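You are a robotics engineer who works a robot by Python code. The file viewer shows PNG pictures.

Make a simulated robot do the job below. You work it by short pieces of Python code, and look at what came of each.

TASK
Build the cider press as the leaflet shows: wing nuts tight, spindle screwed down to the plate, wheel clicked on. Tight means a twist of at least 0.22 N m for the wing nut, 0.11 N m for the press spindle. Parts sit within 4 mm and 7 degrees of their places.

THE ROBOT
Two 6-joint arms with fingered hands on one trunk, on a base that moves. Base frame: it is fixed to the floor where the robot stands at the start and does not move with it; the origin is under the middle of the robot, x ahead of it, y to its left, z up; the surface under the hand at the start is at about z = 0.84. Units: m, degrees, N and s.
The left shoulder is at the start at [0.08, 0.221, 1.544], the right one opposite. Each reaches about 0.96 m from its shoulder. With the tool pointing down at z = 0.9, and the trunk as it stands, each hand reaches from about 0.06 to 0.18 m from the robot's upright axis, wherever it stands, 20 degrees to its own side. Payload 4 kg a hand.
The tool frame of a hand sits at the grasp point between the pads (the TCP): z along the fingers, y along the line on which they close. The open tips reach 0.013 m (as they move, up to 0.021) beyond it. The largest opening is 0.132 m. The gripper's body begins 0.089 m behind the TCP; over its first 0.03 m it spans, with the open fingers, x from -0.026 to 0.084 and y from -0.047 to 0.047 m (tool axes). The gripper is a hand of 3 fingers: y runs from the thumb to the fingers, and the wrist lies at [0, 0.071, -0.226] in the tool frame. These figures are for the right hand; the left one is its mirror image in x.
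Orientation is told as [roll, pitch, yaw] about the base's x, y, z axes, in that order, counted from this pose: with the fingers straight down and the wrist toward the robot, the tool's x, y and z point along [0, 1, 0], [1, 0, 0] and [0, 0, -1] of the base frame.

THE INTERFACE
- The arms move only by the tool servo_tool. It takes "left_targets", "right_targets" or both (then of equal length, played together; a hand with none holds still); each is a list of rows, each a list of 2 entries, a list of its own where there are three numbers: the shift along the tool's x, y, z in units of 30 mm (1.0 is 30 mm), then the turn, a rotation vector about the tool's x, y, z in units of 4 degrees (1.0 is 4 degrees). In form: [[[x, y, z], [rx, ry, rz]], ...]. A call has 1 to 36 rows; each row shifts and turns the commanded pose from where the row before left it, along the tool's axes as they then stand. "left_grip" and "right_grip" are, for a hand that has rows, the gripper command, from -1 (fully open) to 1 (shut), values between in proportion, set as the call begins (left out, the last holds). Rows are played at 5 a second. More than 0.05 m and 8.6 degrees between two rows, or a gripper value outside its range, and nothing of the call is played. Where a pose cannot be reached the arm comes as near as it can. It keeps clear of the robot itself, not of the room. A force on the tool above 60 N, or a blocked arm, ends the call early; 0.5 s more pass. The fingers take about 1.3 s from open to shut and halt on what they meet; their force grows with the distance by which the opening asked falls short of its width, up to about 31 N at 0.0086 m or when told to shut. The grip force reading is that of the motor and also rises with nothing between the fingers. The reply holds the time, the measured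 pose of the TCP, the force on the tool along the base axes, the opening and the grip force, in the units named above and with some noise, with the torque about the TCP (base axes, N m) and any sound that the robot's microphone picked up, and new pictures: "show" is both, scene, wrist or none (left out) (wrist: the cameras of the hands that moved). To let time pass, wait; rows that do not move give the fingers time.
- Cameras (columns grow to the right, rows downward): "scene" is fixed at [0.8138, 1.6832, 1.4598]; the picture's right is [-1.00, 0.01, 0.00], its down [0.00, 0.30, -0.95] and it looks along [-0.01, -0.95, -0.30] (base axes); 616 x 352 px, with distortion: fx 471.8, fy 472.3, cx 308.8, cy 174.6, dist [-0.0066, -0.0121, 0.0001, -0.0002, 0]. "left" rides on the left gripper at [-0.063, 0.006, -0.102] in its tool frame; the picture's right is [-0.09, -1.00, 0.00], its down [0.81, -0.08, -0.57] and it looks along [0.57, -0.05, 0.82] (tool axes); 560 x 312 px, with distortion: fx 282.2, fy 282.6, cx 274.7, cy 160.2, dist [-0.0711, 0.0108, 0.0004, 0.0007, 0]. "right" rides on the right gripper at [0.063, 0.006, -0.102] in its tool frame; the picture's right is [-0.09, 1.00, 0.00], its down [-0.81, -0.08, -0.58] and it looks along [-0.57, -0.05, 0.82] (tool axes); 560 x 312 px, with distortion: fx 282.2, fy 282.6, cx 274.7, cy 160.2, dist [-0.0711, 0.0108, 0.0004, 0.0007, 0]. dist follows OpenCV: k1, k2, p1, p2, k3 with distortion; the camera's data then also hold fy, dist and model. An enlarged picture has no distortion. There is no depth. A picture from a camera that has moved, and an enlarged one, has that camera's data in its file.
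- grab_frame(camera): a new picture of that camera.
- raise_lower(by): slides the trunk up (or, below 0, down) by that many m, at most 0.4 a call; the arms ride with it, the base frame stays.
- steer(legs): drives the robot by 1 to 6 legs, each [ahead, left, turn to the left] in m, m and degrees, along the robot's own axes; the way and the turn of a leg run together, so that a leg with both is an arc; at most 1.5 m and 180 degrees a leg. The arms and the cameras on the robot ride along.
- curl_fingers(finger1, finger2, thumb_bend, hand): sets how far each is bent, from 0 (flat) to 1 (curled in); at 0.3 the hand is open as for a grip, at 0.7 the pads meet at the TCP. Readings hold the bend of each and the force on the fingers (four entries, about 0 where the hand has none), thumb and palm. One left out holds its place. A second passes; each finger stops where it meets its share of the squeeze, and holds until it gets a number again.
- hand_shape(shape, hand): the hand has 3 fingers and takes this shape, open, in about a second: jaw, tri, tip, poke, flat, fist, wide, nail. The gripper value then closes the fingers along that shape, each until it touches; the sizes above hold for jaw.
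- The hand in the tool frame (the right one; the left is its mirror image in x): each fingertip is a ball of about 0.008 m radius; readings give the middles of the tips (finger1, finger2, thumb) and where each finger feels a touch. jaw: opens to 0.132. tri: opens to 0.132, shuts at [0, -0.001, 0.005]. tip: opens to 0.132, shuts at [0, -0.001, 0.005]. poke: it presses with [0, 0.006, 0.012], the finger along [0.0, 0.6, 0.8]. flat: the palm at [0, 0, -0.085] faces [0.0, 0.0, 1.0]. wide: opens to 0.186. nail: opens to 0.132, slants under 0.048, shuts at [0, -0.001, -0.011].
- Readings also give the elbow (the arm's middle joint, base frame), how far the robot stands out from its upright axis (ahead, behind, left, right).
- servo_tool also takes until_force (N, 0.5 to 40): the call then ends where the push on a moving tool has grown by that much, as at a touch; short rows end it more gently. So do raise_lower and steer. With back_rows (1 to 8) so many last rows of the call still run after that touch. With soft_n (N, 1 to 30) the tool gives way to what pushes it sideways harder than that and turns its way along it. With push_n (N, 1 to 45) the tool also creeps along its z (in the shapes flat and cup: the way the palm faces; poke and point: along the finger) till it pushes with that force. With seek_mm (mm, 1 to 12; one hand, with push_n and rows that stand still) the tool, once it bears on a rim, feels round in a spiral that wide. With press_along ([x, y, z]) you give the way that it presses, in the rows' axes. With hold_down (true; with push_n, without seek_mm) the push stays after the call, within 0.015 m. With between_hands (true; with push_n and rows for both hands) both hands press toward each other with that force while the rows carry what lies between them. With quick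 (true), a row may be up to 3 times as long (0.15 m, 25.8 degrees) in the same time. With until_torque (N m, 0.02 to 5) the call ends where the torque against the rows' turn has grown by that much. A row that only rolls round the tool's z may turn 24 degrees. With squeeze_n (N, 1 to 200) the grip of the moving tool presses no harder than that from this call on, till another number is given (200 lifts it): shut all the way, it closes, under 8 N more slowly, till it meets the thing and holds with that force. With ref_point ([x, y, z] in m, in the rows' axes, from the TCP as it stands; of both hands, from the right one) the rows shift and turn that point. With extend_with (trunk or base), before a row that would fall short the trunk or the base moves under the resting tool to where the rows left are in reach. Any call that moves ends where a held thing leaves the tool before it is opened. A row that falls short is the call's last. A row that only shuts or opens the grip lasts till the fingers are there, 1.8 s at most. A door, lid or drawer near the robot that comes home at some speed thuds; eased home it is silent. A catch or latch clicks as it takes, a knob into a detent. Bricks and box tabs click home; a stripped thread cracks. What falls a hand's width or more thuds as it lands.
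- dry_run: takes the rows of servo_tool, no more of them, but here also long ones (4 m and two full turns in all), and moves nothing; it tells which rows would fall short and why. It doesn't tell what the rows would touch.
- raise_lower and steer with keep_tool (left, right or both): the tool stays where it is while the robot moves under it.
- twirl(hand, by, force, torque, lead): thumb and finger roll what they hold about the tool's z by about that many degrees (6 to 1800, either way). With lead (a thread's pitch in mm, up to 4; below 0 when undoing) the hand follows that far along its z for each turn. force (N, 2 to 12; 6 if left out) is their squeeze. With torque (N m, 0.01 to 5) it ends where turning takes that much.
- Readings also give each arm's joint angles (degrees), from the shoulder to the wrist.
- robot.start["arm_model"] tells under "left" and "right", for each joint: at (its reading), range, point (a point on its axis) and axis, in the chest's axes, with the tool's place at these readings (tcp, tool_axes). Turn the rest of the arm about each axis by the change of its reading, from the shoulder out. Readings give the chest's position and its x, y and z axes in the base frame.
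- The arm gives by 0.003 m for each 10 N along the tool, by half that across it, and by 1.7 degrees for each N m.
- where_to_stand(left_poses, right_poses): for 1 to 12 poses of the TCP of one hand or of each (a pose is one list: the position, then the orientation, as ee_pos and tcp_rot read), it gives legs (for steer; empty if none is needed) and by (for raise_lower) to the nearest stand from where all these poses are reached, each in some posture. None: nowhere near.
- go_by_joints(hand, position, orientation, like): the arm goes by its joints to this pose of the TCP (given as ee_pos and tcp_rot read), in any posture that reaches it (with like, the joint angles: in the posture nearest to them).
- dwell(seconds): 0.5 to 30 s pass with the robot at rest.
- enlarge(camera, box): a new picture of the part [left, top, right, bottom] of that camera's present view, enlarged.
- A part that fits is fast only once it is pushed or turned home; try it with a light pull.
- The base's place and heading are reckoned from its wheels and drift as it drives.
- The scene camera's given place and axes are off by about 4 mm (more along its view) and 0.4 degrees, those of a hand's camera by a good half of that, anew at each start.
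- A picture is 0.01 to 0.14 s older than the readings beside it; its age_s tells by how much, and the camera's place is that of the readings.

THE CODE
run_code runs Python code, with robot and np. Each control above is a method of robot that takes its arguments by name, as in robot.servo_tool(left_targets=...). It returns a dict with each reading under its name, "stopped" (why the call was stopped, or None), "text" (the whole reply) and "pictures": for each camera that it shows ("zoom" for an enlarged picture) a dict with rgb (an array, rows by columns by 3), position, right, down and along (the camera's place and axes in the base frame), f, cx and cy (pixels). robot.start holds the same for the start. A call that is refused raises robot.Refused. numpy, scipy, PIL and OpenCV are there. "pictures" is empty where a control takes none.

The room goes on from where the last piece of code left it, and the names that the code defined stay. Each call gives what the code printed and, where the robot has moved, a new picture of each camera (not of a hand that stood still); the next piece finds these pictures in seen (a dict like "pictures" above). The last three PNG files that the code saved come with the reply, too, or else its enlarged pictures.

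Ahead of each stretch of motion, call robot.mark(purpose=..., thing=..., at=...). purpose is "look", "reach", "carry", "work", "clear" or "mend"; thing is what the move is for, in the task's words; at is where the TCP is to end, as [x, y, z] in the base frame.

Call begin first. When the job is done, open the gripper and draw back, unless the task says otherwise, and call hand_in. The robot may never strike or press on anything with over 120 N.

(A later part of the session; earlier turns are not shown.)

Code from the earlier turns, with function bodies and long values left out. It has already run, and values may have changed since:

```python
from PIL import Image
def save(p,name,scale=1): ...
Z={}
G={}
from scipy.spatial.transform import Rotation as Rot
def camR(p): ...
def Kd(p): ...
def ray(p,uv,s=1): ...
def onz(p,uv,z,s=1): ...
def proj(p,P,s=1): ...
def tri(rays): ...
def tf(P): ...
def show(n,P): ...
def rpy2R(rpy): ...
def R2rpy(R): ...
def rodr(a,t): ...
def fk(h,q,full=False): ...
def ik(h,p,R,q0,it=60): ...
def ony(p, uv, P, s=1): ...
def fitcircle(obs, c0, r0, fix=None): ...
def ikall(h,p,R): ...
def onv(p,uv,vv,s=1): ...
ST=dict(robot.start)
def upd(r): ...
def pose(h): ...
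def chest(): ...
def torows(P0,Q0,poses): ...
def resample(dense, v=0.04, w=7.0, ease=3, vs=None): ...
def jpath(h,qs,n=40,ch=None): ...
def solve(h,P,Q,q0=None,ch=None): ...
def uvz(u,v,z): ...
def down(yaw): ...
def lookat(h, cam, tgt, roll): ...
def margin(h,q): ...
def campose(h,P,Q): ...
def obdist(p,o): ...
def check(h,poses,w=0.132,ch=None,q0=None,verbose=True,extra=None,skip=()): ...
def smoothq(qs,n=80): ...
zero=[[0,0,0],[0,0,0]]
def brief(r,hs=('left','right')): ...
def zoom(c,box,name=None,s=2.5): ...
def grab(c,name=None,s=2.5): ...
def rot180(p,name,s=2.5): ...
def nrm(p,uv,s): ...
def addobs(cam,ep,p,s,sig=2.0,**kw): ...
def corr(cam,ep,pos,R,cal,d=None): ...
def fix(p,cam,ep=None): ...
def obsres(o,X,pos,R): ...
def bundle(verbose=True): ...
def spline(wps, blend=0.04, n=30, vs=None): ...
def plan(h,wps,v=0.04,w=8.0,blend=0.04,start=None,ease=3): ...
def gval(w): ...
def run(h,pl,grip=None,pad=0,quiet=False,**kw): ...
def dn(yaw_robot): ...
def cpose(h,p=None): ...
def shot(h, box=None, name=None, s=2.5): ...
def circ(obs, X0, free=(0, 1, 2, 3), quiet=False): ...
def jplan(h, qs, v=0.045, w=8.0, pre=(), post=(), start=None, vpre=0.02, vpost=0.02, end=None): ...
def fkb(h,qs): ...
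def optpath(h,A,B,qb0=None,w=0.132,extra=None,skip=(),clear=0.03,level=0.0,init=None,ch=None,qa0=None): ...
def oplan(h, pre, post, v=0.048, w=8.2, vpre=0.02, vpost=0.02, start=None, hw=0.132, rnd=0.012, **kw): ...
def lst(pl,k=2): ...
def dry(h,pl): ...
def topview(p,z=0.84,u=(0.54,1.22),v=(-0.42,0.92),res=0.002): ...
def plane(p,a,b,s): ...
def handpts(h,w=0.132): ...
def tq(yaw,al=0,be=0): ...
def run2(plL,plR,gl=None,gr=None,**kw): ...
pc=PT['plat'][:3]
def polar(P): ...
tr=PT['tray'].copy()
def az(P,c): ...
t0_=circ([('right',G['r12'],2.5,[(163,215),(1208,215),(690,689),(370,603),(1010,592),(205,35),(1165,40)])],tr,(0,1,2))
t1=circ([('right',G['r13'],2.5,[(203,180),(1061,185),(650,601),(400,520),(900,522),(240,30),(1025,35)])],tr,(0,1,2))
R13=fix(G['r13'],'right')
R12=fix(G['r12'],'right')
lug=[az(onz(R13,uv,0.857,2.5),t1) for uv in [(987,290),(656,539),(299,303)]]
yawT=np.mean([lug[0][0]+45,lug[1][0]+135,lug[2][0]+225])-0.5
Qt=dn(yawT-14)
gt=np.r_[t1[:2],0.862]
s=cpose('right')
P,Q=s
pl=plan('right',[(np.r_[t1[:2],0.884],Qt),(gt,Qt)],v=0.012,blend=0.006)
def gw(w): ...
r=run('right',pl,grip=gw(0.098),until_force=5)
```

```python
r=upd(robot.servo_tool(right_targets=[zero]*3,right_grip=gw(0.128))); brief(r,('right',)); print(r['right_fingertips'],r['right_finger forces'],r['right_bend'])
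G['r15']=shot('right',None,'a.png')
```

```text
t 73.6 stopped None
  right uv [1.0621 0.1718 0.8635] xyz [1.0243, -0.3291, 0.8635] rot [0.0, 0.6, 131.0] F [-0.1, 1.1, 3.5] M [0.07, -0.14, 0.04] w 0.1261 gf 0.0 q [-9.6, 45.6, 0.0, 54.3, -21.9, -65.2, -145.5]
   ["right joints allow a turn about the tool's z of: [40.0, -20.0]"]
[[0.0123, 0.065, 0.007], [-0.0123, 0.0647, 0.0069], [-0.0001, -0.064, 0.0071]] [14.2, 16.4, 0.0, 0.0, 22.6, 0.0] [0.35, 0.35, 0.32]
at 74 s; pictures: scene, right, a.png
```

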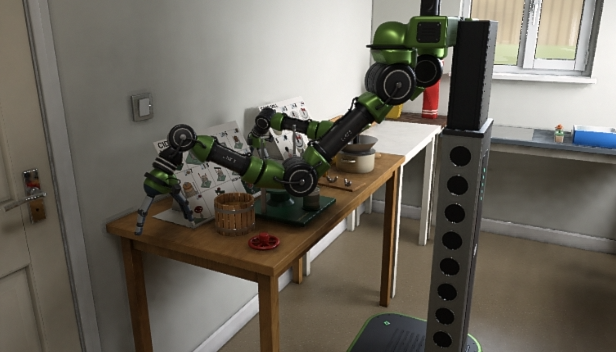

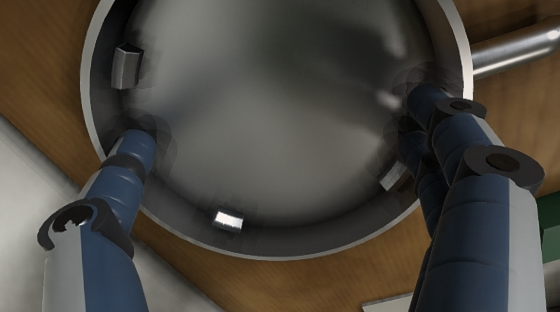

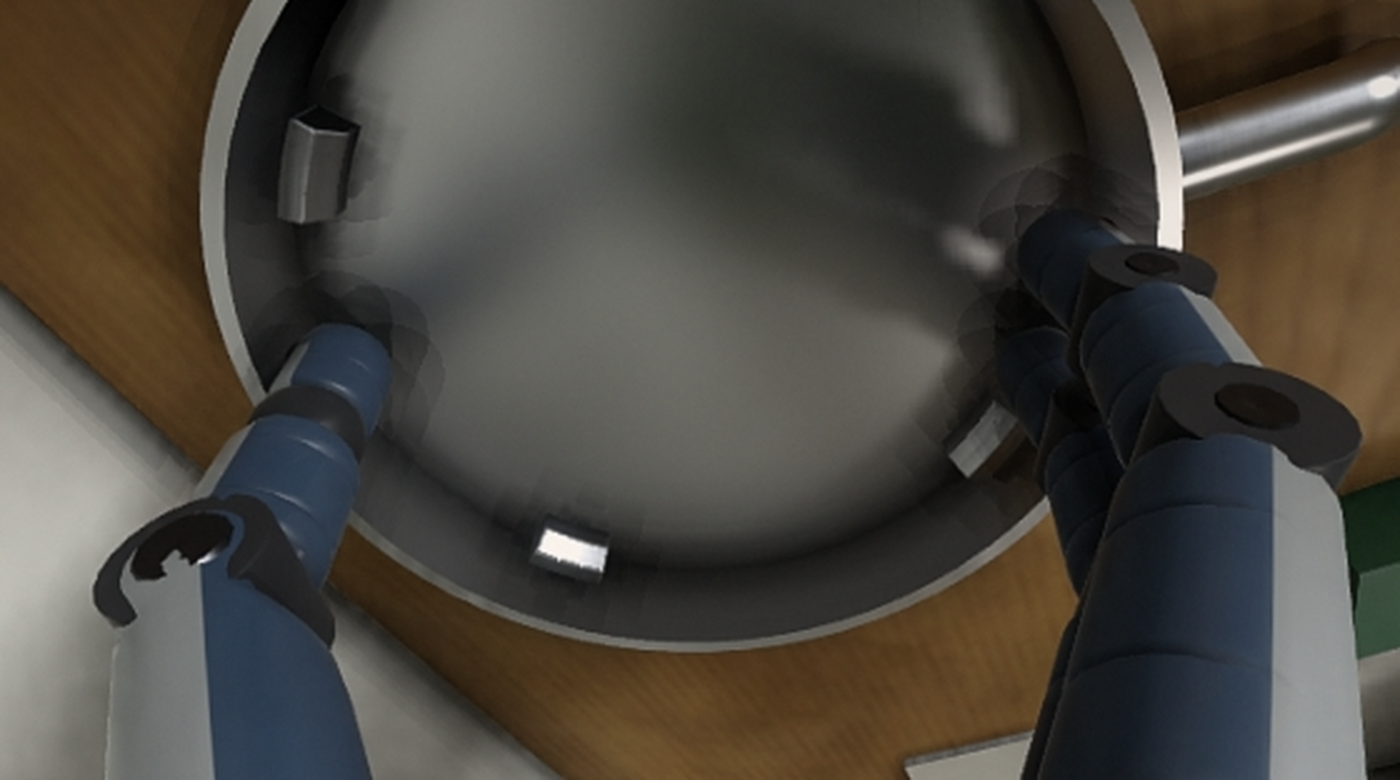

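```python
s=cpose('right');P,Q=s
robot.mark(purpose='carry',thing='juice tray',at=[float(pc[0]),float(pc[1]),0.952])
pl=plan('right',[(P+[0,0,0.014],Q)],v=0.008)
r=run('right',pl,pad=5); print(r['right_fingertips'],r['right_finger forces'])
G['r16']=shot('right',None,'a.png')
```

```text
t 76.0 stopped None
  right uv [1.0628 0.1707 0.8765] xyz [1.0245, -0.3304, 0.8765] rot [0.1, 0.4, 131.2] F [-0.7, 0.7, 0.5] M [0.03, 0.03, -0.05] w 0.1271 gf 0.0 q [-9.5, 45.9, 0.0, 55.9, -21.4, -67.1, -146.5]
   ["right joints allow a turn about the tool's z of: [50.0, -20.0]"]
   cam-pose [ 1.0237 -0.3303  0.8758] miss mm [ 0.1 -1.2 -1.6] deg [0.06 0.18 0.13]
[[0.0118, 0.0659, 0.0077], [-0.0124, 0.0665, 0.0067], [0.0004, -0.0623, 0.0076]] [0.1, 0.0, 0.1, 0.0, 0.3, 0.0]
at 76 s; pictures: scene, right, a.png
```

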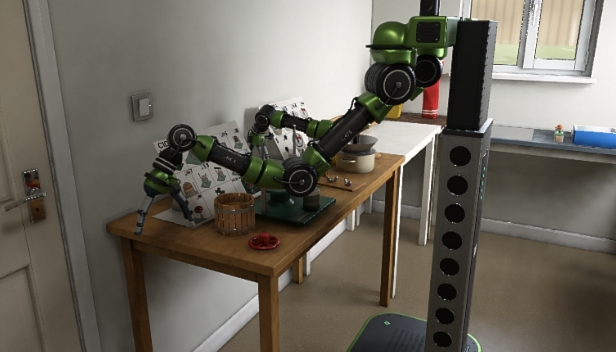

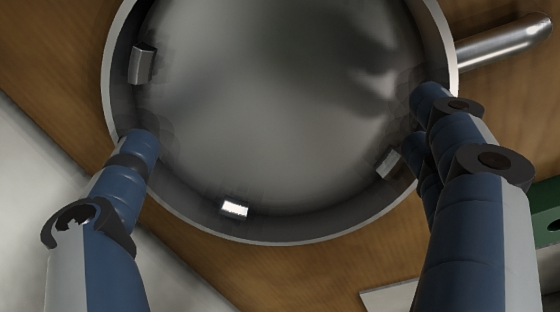

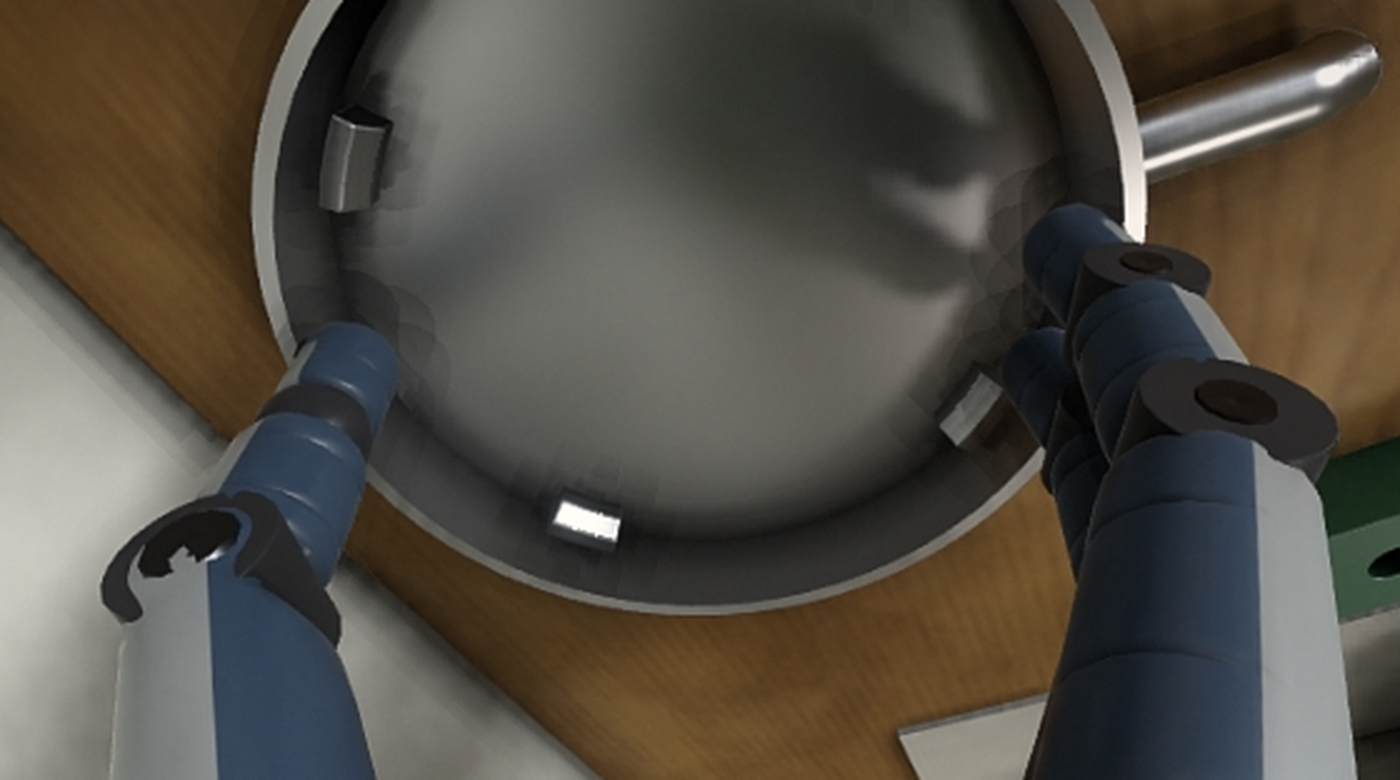

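```python
s=cpose('right');P,Q=s
robot.mark(purpose='mend',thing='juice tray',at=(P-[0,0,0.0105]).tolist())
pl=plan('right',[(P-[0,0,0.0105],Q)],v=0.005)
r=run('right',pl,until_force=6); print(r['right_fingertips'],r['right_finger forces'],r['right_bend'])
if not r['stopped']:
    r=upd(robot.servo_tool(right_targets=[zero]*6,right_grip=gw(0.155))); brief(r,('right',)); print(r['right_fingertips'],r['right_finger forces'],r['right_bend'])
    r=upd(robot.dwell(seconds=1.0)); brief(r,('right',)); print(r['right_fingertips'],r['right_finger forces'],r['right_bend'])
G['r17']=shot('right',None,'a.png')
```

```text
t 77.3 stopped stopped in row 4 (right hand): the force on the tool changed by as much as was asked; the commanded pose now lies on the row's line, as far along as the tool got
  right uv [1.0628 0.171  0.8769] xyz [1.0246, -0.3301, 0.8769] rot [0.0, 0.0, 131.1] F [0.1, 0.0, 0.8] M [0.21, 0.17, -0.03] w 0.1252 gf 0.0 q [-9.4, 46.2, 0.0, 55.4, -21.1, -67.2, -146.6]
   ["right joints allow a turn about the tool's z of: [50.0, -20.0]", "stopped in row 4 (right hand): the force on the tool changed by as much as was asked; the commanded pose now lies on the row's line, as far along as the tool got"]
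   cam-pose [ 1.0239 -0.3296  0.8763] miss mm [ 0.2  0.7 11.1] deg [0.41 0.23 0.02]
[[0.012, 0.0648, 0.0072], [-0.0118, 0.065, 0.0068], [0.0006, -0.0663, 0.0065]] [8.9, 8.3, 0.0, 0.1, 17.1, 0.1] [0.35, 0.35, 0.32]
at 77 s; pictures: scene, a.png
```

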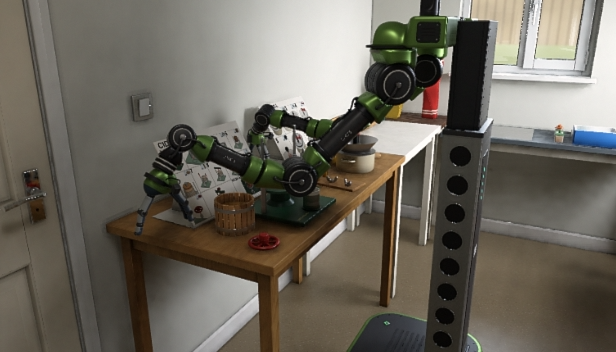

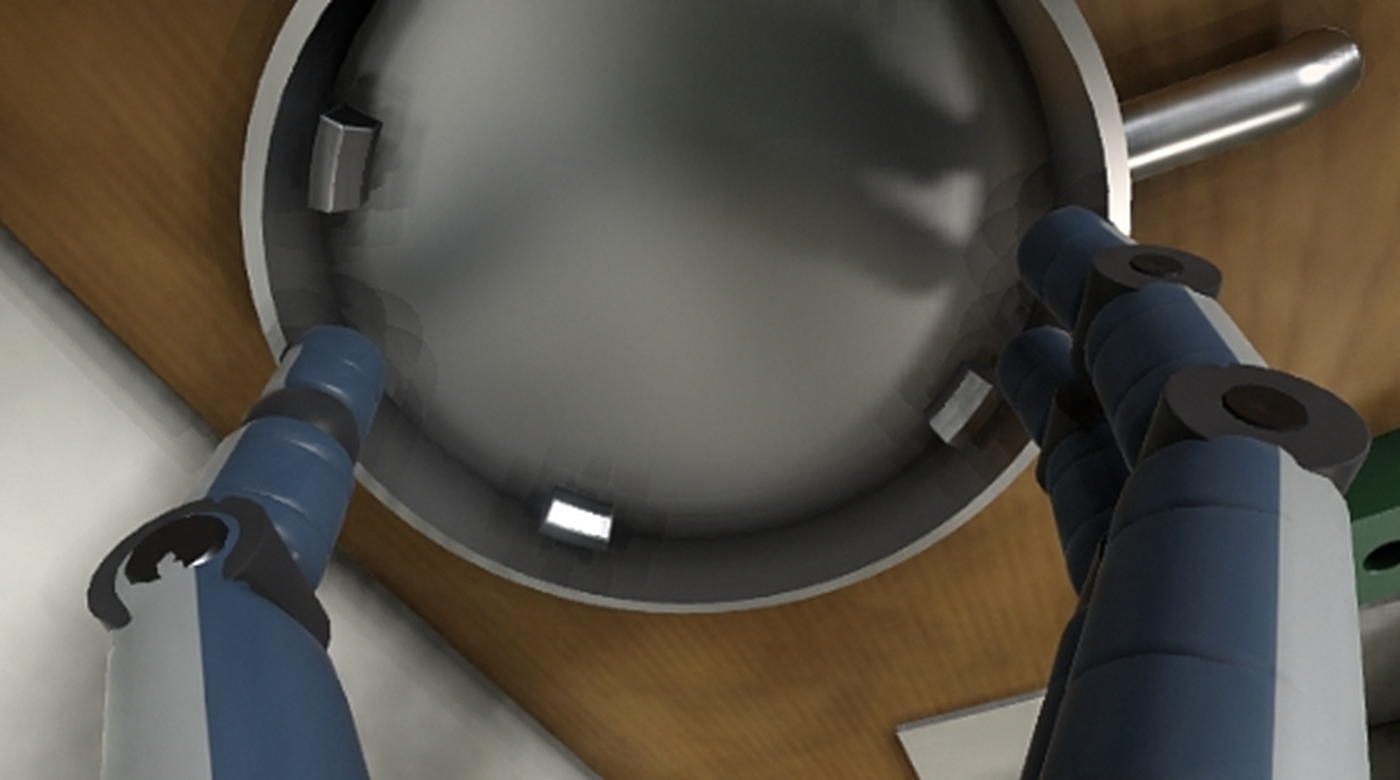

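```python
s=cpose('right');P,Q=s
ps=[(P,Q)]*2+[(P-[0,0,z],Q) for z in (0.003,0.007,0.011)]
r=run('right',(s,ps),grip=gw(0.104)); print(r['right_fingertips'],r['right_finger forces'],r['right_bend'])
if not r['stopped']:
    r=upd(robot.servo_tool(right_targets=[zero]*6,right_grip=gw(0.16))); brief(r,('right',)); print(r['right_fingertips'],r['right_finger forces'],r['right_bend'])
    r=upd(robot.dwell(seconds=0.6)); brief(r,('right',)); print(r['right_fingertips'],r['right_finger forces'],r['right_bend'])
G['r17']=shot('right',None,'a.png')
```

```text
t 78.9 stopped None
  right uv [1.0611 0.1708 0.8647] xyz [1.023, -0.3295, 0.8647] rot [0.2, 0.3, 131.2] F [-0.8, 0.9, 0.3] M [-0.02, 0.0, 0.02] w 0.1038 gf 0.1 q [-9.6, 45.6, 0.0, 54.5, -21.7, -65.6, -145.8]
   ["right joints allow a turn about the tool's z of: [40.0, -20.0]"]
   cam-pose [ 1.0222 -0.3291  0.8649] miss mm [-1.7  0.5 -0.5] deg [-0.34 -0.07 -0.01]
[[0.0119, 0.0596, 0.0055], [-0.0121, 0.0604, 0.0039], [-0.0004, -0.0622, 0.0038]] [0.0, 0.0, 0.1, 0.0, 0.0, 0.0] [0.39, 0.38, 0.39]
t 85.5 stopped None
  right uv [1.0604 0.1704 0.8667] xyz [1.0222, -0.3296, 0.8667] rot [0.1, 0.2, 131.2] F [-1.3, 0.6, 6.2] M [0.06, -0.07, 0.01] w 0.132 gf 0.1 q [-9.5, 45.9, 0.0, 54.3, -21.5, -65.8, -145.9]
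   ["right joints allow a turn about the tool's z of: [40.0, -20.0]"]
[[0.0112, 0.0641, 0.0108], [-0.012, 0.0648, 0.0117], [0.0, -0.0656, 0.0097]] [23.7, 25.5, 0.0, 0.1, 42.5, 0.0] [0.34, 0.34, 0.25]
t 86.1 stopped None
  right uv [1.0615 0.17   0.8661] xyz [1.023, -0.3304, 0.8661] rot [0.2, -0.4, 131.2] F [0.2, 0.8, 5.3] M [0.38, 0.32, -0.01] w 0.1226 gf 0.0 q [-9.4, 46.3, 0.0, 53.6, -21.1, -65.9, -146.0]
[[0.0115, 0.0653, 0.0116], [-0.0118, 0.0646, 0.0101], [0.0004, -0.0647, 0.0047]] [22.6, 26.2, 0.0, 0.1, 37.8, 0.0] [0.34, 0.34, 0.36]
at 86 s; pictures: scene, right, a.png
```

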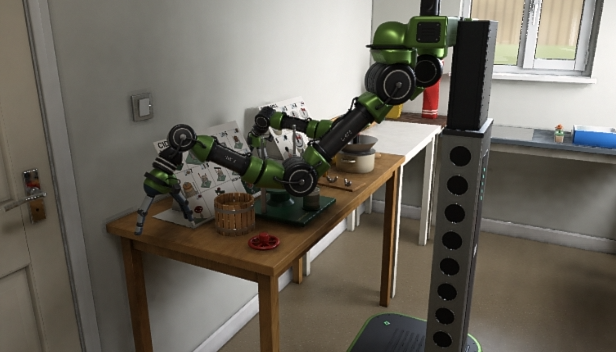

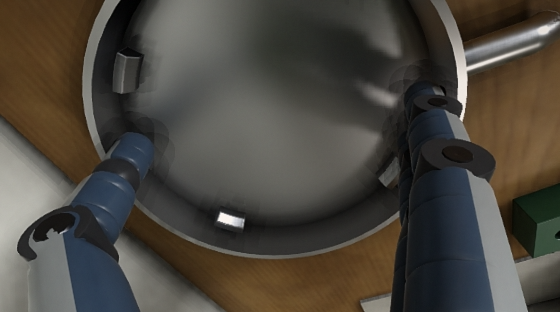

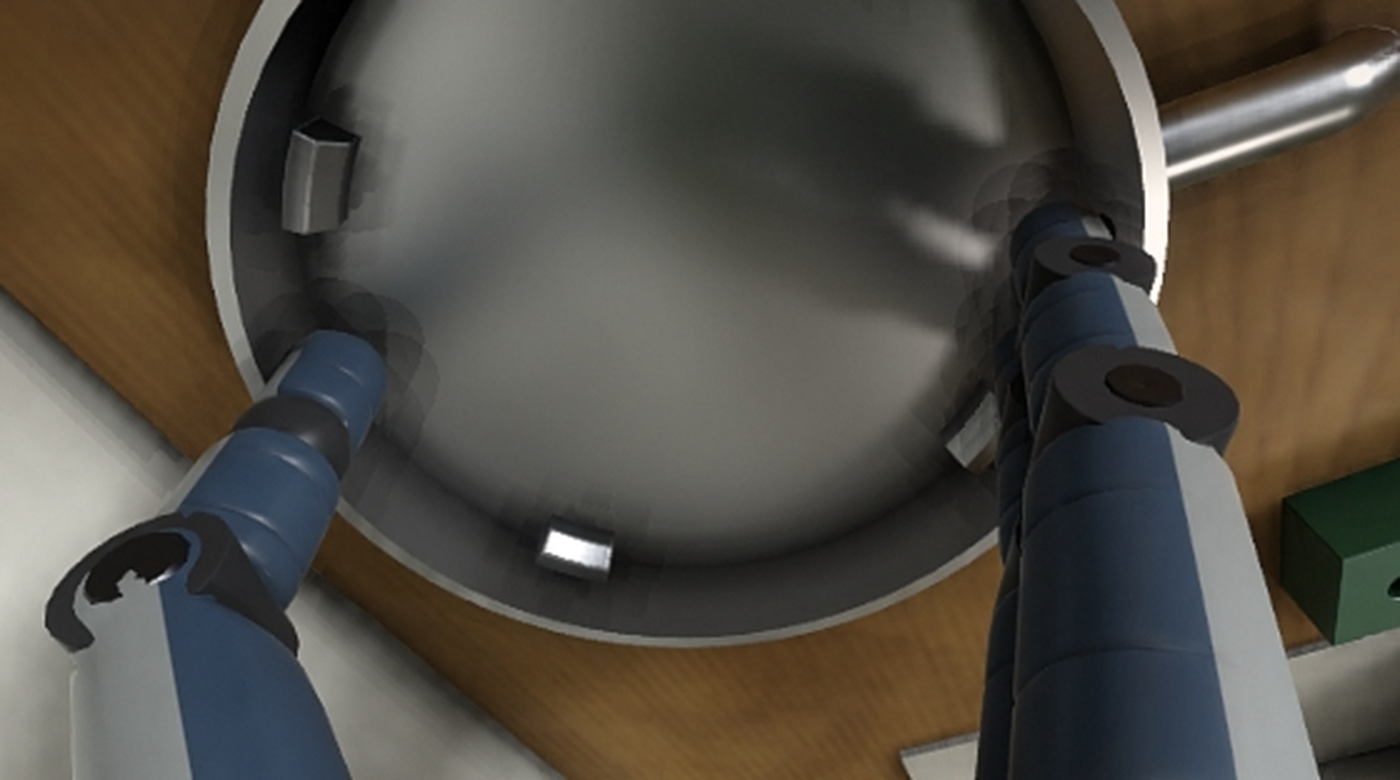

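```python
s=cpose('right');P,Q=s
robot.mark(purpose='carry',thing='juice tray',at=[float(pc[0]),float(pc[1]),0.956])
pl=plan('right',[(P+[0,0,0.012],Q)],v=0.008)
r=run('right',pl,pad=5); print(r['right_fingertips'],r['right_finger forces'],r['right_bend'])
G['r18']=shot('right',None,'a.png')
```

```text
t 90.6 stopped None
  right uv [1.0614 0.1713 0.8751] xyz [1.0235, -0.3293, 0.8751] rot [0.0, 0.4, 131.2] F [0.7, 0.5, -2.4] M [0.0, -0.09, 0.02] w 0.1247 gf 0.0 q [-9.6, 45.7, 0.0, 56.2, -21.4, -67.3, -146.5]
   ["right joints allow a turn about the tool's z of: [50.0, -20.0]"]
   cam-pose [ 1.0228 -0.329   0.8748] miss mm [ 0.3  0.9 -3.8] deg [-0.35 -0.37  0.03]
[[0.0115, 0.0653, 0.0116], [-0.0118, 0.0646, 0.0101], [0.0004, -0.0647, 0.0047]] [18.5, 20.1, 0.0, 0.1, 34.2, 0.1] [0.34, 0.34, 0.35]
at 91 s; pictures: scene, right, a.png
```

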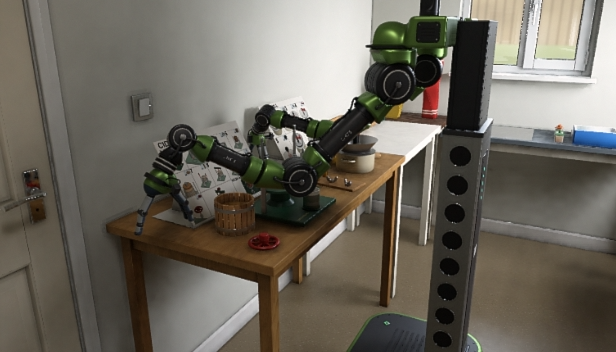

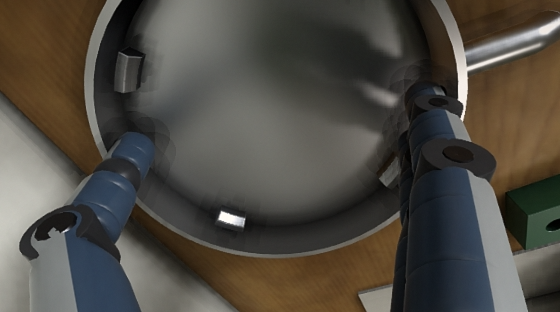

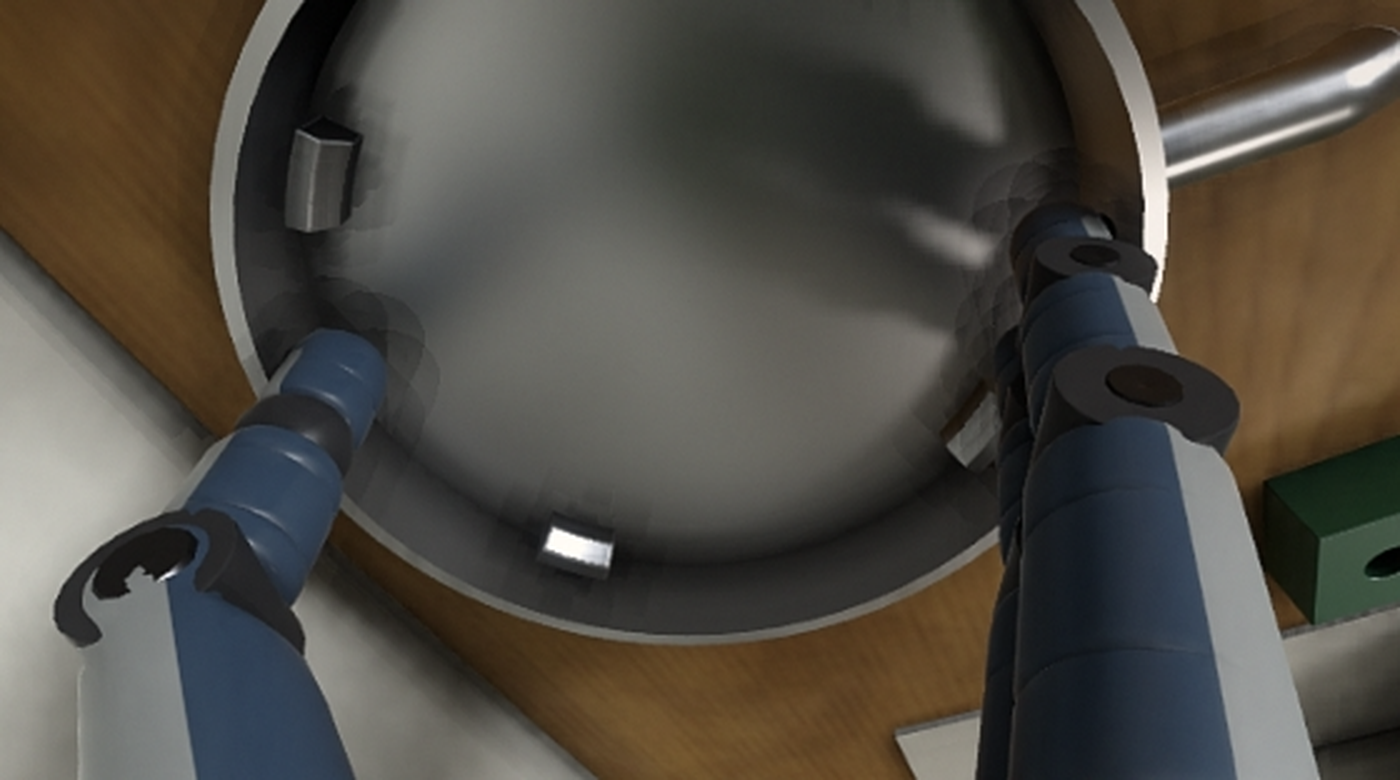

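```python
def inhand(p,pts,rad,X0):
    X=circ([('right',p,2.5,pts)],np.r_[X0[:3],rad],(0,1,2),quiet=True); P,Q=cpose('right'); return Q.T@(X[:3]-P)
ims=[]
for i in range(4):
    r=upd(robot.dwell(seconds=1.5)); print(r['clock'],r['right_contact_force'],r['right_moment'],r['right_width'],r['right_fingertips'],r['right_finger forces'],r['right_bend'])
    ims.append(grab('right')['rgb'])
Image.fromarray(np.vstack([np.hstack(ims[:2]),np.hstack(ims[2:])]).astype('uint8')).save('b.png')
G['r19']=shot('right',None,'a.png')
```

```text
94.2 [-0.2, 0.1, -2.5] [-0.02, -0.02, -0.02] 0.1315 [[0.0124, 0.0637, 0.0113], [-0.0123, 0.0637, 0.011], [0.0006, -0.0658, 0.0085]] [18.1, 18.8, 0.0, 0.0, 35.4, 0.0] [0.35, 0.34, 0.26]
95.7 [-0.6, 0.7, -3.8] [-0.02, 0.0, 0.0] 0.1271 [[0.0124, 0.0637, 0.0113], [-0.012, 0.0657, 0.0116], [0.0002, -0.0669, 0.0056]] [18.2, 19.5, 0.1, 0.0, 35.9, 0.1] [0.34, 0.34, 0.33]
97.3 [-0.3, -0.1, -3.5] [-0.01, -0.02, -0.01] 0.1249 [[0.0124, 0.0637, 0.0113], [-0.0118, 0.0637, 0.0107], [0.0, -0.066, 0.0054]] [19.0, 20.3, 0.0, 0.1, 37.0, 0.0] [0.35, 0.34, 0.34]
98.8 [0.4, 0.2, -3.9] [-0.01, -0.03, -0.01] 0.1319 [[0.0124, 0.0637, 0.0113], [-0.0118, 0.0637, 0.0107], [-0.0003, -0.066, 0.0089]] [20.7, 21.2, 0.0, 0.0, 40.7, 0.0] [0.35, 0.34, 0.18]
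at 99 s; pictures: scene, b.png, a.png
```

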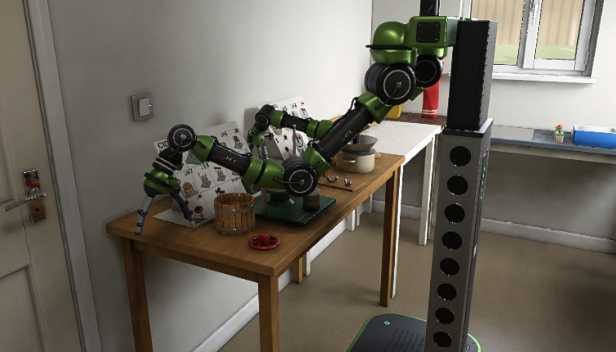

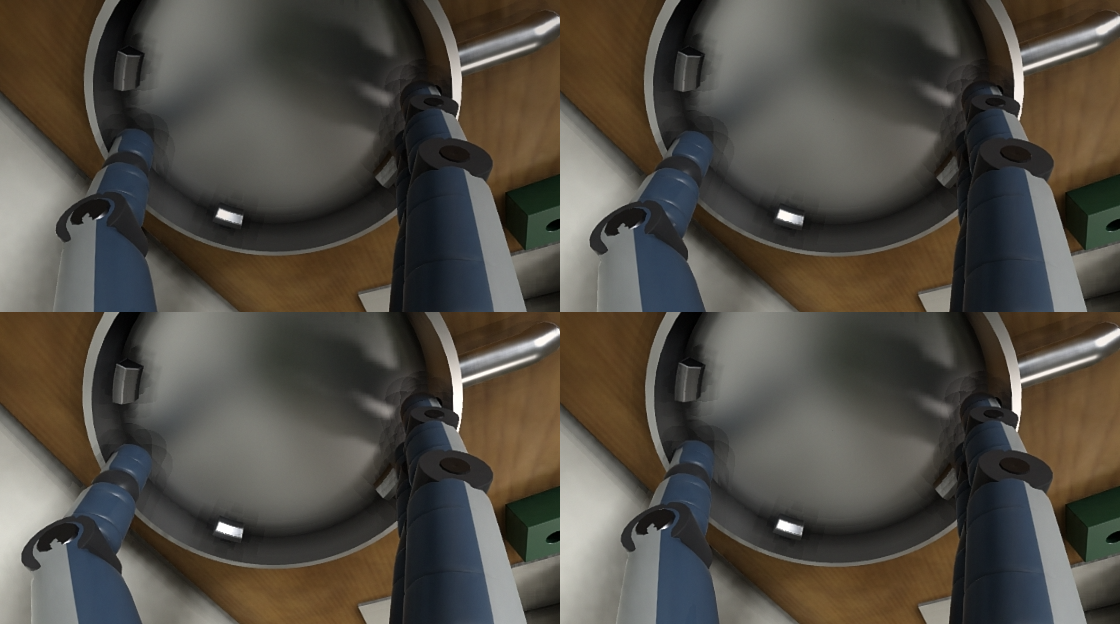

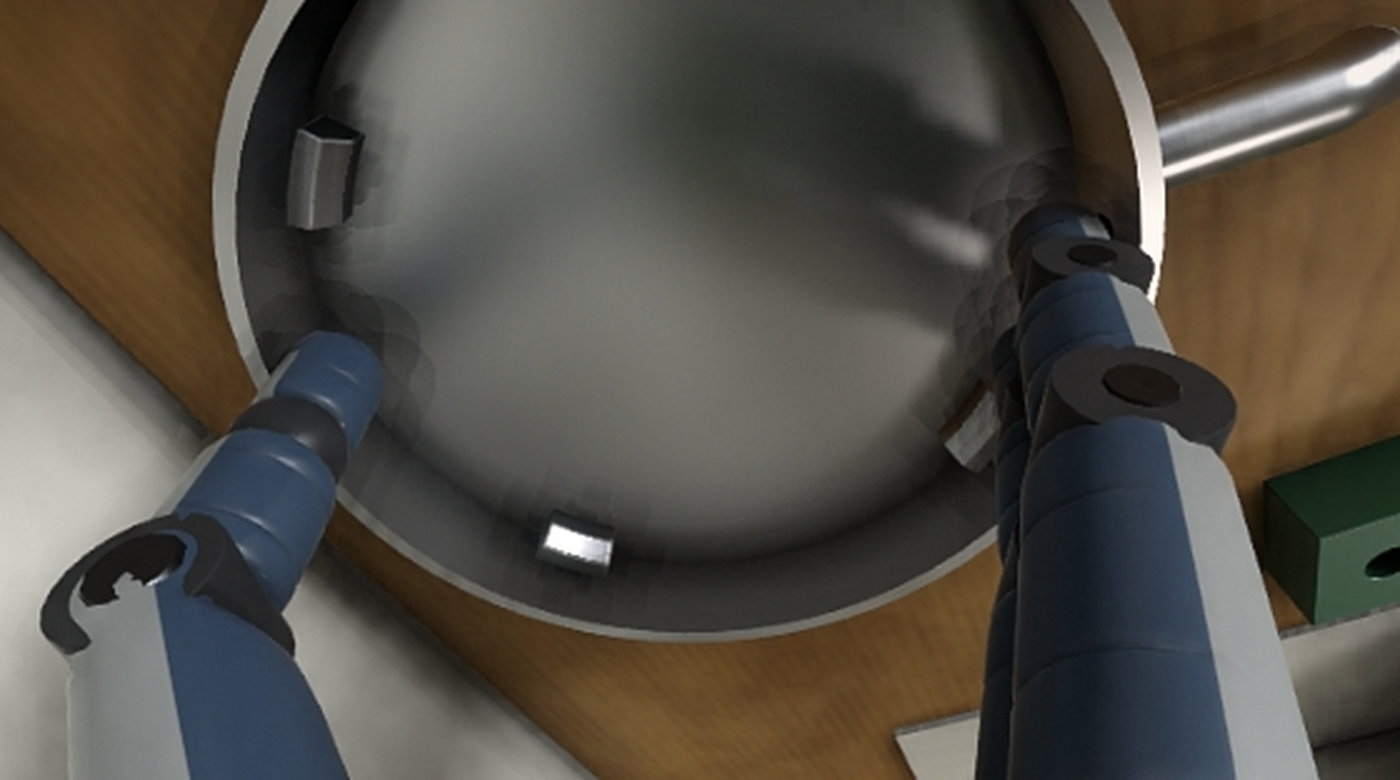

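```python
P,Q=cpose('right',G['r19'])
t2=circ([('right',G['r19'],2.5,[(212,190),(1165,205),(690,641),(400,552),(950,565),(260,10),(1105,10)])],np.r_[t1[:2],0.874,0.0782],(0,1,2))
R19=fix(G['r19'],'right')
sa=[az(onz(R19,uv,t2[2]-dz,2.5),t2) for uv,dz in (((1163,145),0.013),((1385,62),0.017))]; lg=[az(onz(R19,uv,t2[2]-0.01,2.5),t2) for uv in ((575,557),(298,180))]
print(sa,lg); oT=Q.T@(t2[:3]-P); print('in hand',oT)
psi=R2rpy(Q)[2]+27; rel=np.mean([sa[0][0],sa[1][0]])-psi; print(psi,rel)
Qp=dn(179.5-rel); hov=np.r_[pc[:2],0.9305+0.026+0.023]-Qp@oT
ex=np.array([np.r_[oT+[0.07*np.cos(a),0.07*np.sin(a),0.013],0.014] for a in np.radians(np.arange(0,360,15))])
c,C=chest(); up=ST['trunk travel left (down, up)'][1]-0.004; print(up)
def carryplan(s):
    return plan('right',[(uvz(1.0,0.245,1.177),dn(160)),(np.r_[hov[:2],1.177],Qp),(hov+[0,0,0.03],Qp),(hov,Qp)],v=[0.035,0.04,0.035,0.012],blend=[0.04,0.025,0.005],start=s)
pl=carryplan((P+[0,0,up],Q)); q=check('right',pl[1],w=0.115,extra=ex,ch=(c+[0,0,up],C),skip=['tray'])
ok=abs(rel-14)<4 and margin('right',q)>3
if ok:
    r=upd(robot.raise_lower(by=float(up))); brief(r,('right',)); print(r['right_finger forces'])
    if not r['stopped'] and r['right_finger forces'][4]>10:
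        r=run('right',carryplan(cpose('right'))); print(r['right_finger forces'])
G['r20']=shot('right',None,'a.png')
Z[29]=zoom('scene',[245,160,335,212],'b.png')
```

```text
fit [ 1.0223 -0.3297  0.8738  0.0782] uv [1.0606 0.1704] rms px 2.6
[(176.0, 0.0856), (175.4, 0.124)] [(40.1, 0.0659), (-50.8, 0.0696)]
in hand [0.001  0.0002 0.001 ]
158.20211351765573 17.497886482344256
0.27899999999999997
right 21 rows; ik err 0.0002 margin 17 jump 6 q [ -53.   27.    0.   59.  -39.  -75. -102.] [('plat', (0.006, 20)), ('postL', (0.014, 13)), ('postR', (0.014, 13)), ('cup', (0.033, 20)), ('wall', (0.049, 0))]
t 105.6 stopped None
  right uv [1.0617 0.1721 1.1536] xyz [1.0241, -0.3286, 1.1536] rot [0.0, 0.4, 131.2] F [-0.1, -0.2, -3.5] M [0.0, -0.02, -0.01] w 0.124 gf 0.0 q [-9.6, 45.6, 0.0, 56.7, -21.4, -67.7, -146.7]
[19.2, 20.5, 0.1, 0.0, 37.6, 0.1]
t 110.5 stopped None
  right uv [0.7528 0.5024 0.9831] xyz [0.8988, 0.1059, 0.9831] rot [-0.1, -0.1, 135.1] F [-0.1, -0.1, -2.8] M [0.03, -0.02, 0.0] w 0.1318 gf 0.0 q [-53.2, 25.5, 0.0, 63.0, -38.6, -76.6, -103.6]
   ["right joints allow a turn about the tool's z of: [70.0, -50.0]"]
   cam-pose [0.8982 0.1056 0.984 ] miss mm [-2.7  0.4  3.5] deg [0.11 0.01 0.12]
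[18.4, 18.3, 0.0, 0.1, 36.1, 0.0]
at 111 s; pictures: scene, right, left, a.png, b.png
```

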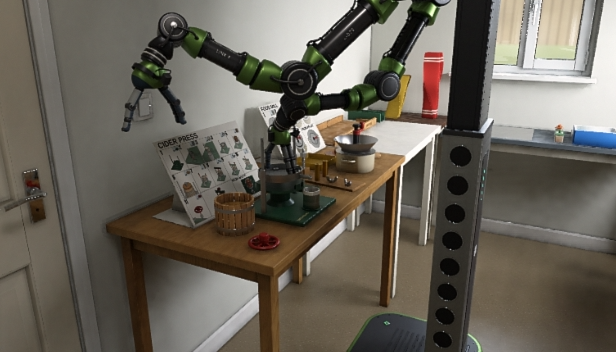

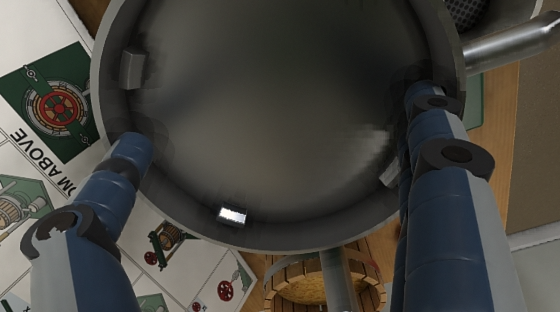

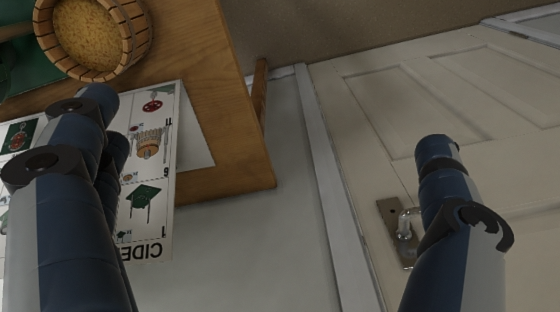

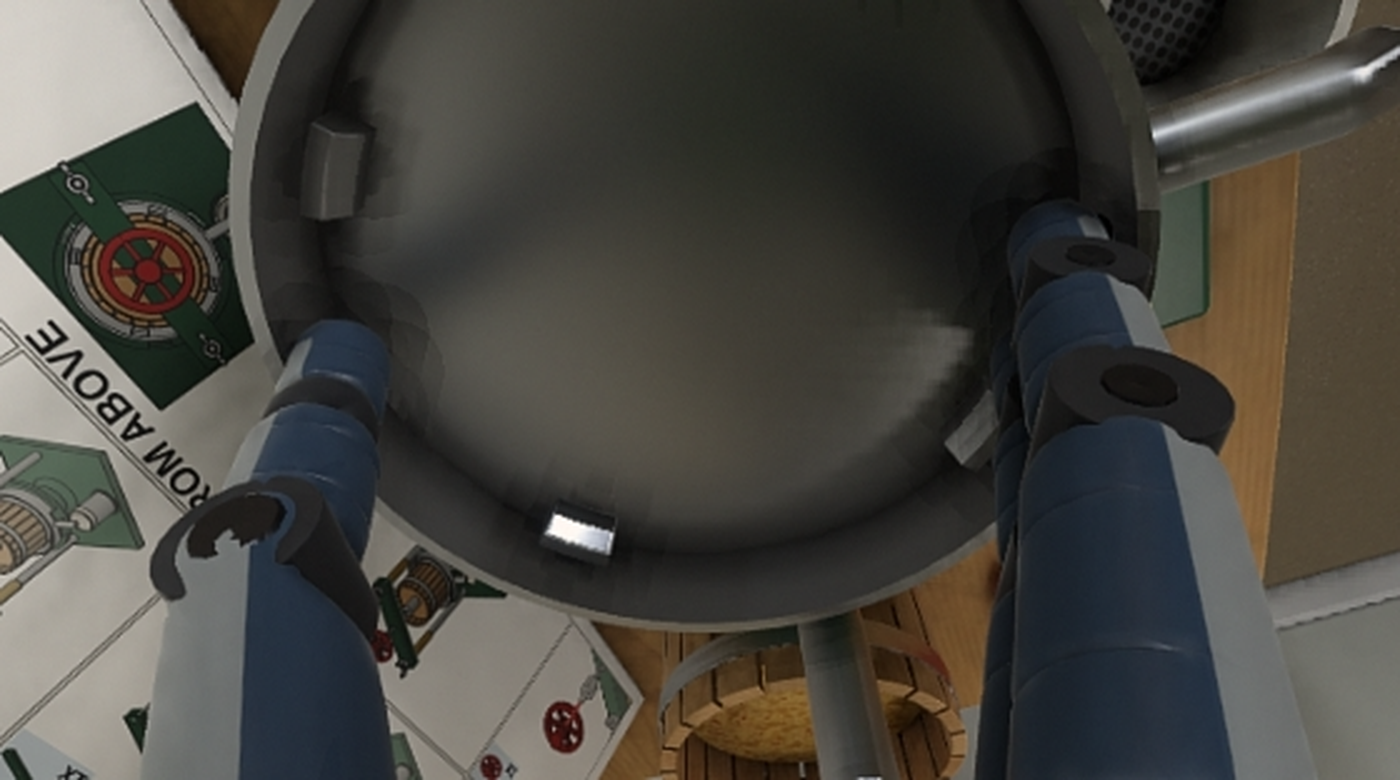

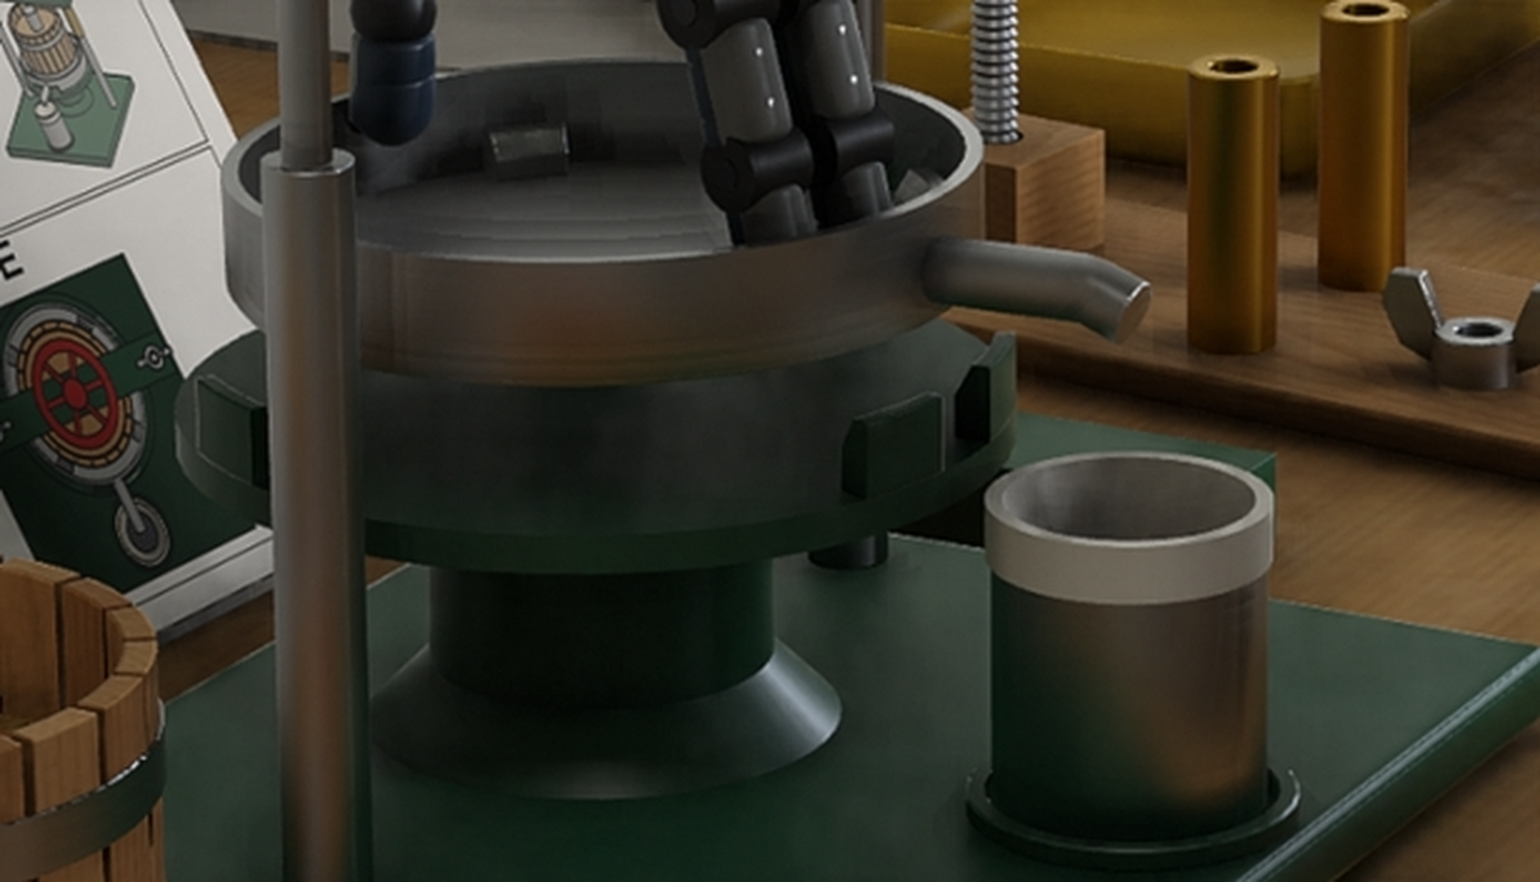

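```python
t3=circ([('right',G['r20'],2.5,[(229,190),(1160,200),(690,632),(400,528),(950,556),(283,10),(1100,10)]),('scene',Z[29],2.5,[(220,180),(985,150),(640,59),(600,262)])],np.r_[pc[:2],0.98,0.0782],(0,1,2))
R20=fix(G['r20'],'right');S29=fix(Z[29],'scene')
a1=az(onz(R20,(1155,155),t3[2]-0.013,2.5),t3); a2=az(onz(R20,(1340,92),t3[2]-0.015,2.5),t3); a3=az(onz(R20,(579,545),t3[2]-0.011,2.5),t3)
Pb,e=tri([ray(R20,(1350,88),2.5),ray(S29,(1092,287),2.5)]); print(a1,a2,a3,az(Pb,t3),Pb,e)
d=pc-t3[:3]; d[2]=0; print(d*1000)
sp_az=np.mean([a1[0]%360,a2[0]%360,a3[0]+135]); dy=float(np.clip(179.6-sp_az,-3,3)); print('spout',sp_az,dy)
s=cpose('right');P,Q=s; Q2=Rot.from_euler('z',dy,degrees=True).as_matrix()@Q
ps=[(P+d*0.7+[0,0,-0.002],Q2),(P+d+[0,0,-0.005],Q2)]+[(P+d+[0,0,-0.005-0.004*i],Q2) for i in range(1,8)]
if np.linalg.norm(d)<0.007:
    r=run('right',(s,ps),until_force=9); print(r['right_finger forces'])
G['r21']=shot('right',None,'a.png')
Z[30]=zoom('scene',[245,160,335,212],'b.png')
```

```text
fit [0.8972 0.1064 0.9808 0.0782] uv [0.7511 0.5021] rms px 6.8
(178.8, 0.0847) (178.3, 0.1169) (42.9, 0.0651) (179.6, 0.1131) [0.7968 0.1585 0.9714] [0.001 0.001]
[ 2.7705 -1.8087  0.    ]
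spout 178.33333333333334 1.2666666666666515
t 115.5 stopped stopped in row 9 (right hand): the force on the tool changed by as much as was asked; the commanded pose now lies on the row's line, as far along as the tool got
  right uv [0.7567 0.502  0.9626] xyz [0.9021, 0.1038, 0.9626] rot [0.1, 0.9, 136.1] F [-4.8, 0.1, 4.3] M [-0.41, -0.36, -0.04] w 0.1318 gf 0.1 q [-53.3, 26.5, 0.0, 57.5, -40.3, -72.4, -101.3]
   ["right joints allow a turn about the tool's z of: [50.0, -50.0]", "stopped in row 9 (right hand): the force on the tool changed by as much as was asked; the commanded pose now lies on the row's line, as far along as the tool got"]
   cam-pose [0.9019 0.1037 0.9628] miss mm [ 1.  -0.1 11.8] deg [-0.82 -0.56 -0.24]
[18.9, 21.2, 0.0, 0.0, 41.4, 0.1]
at 116 s; pictures: scene, right, a.png, b.png
```

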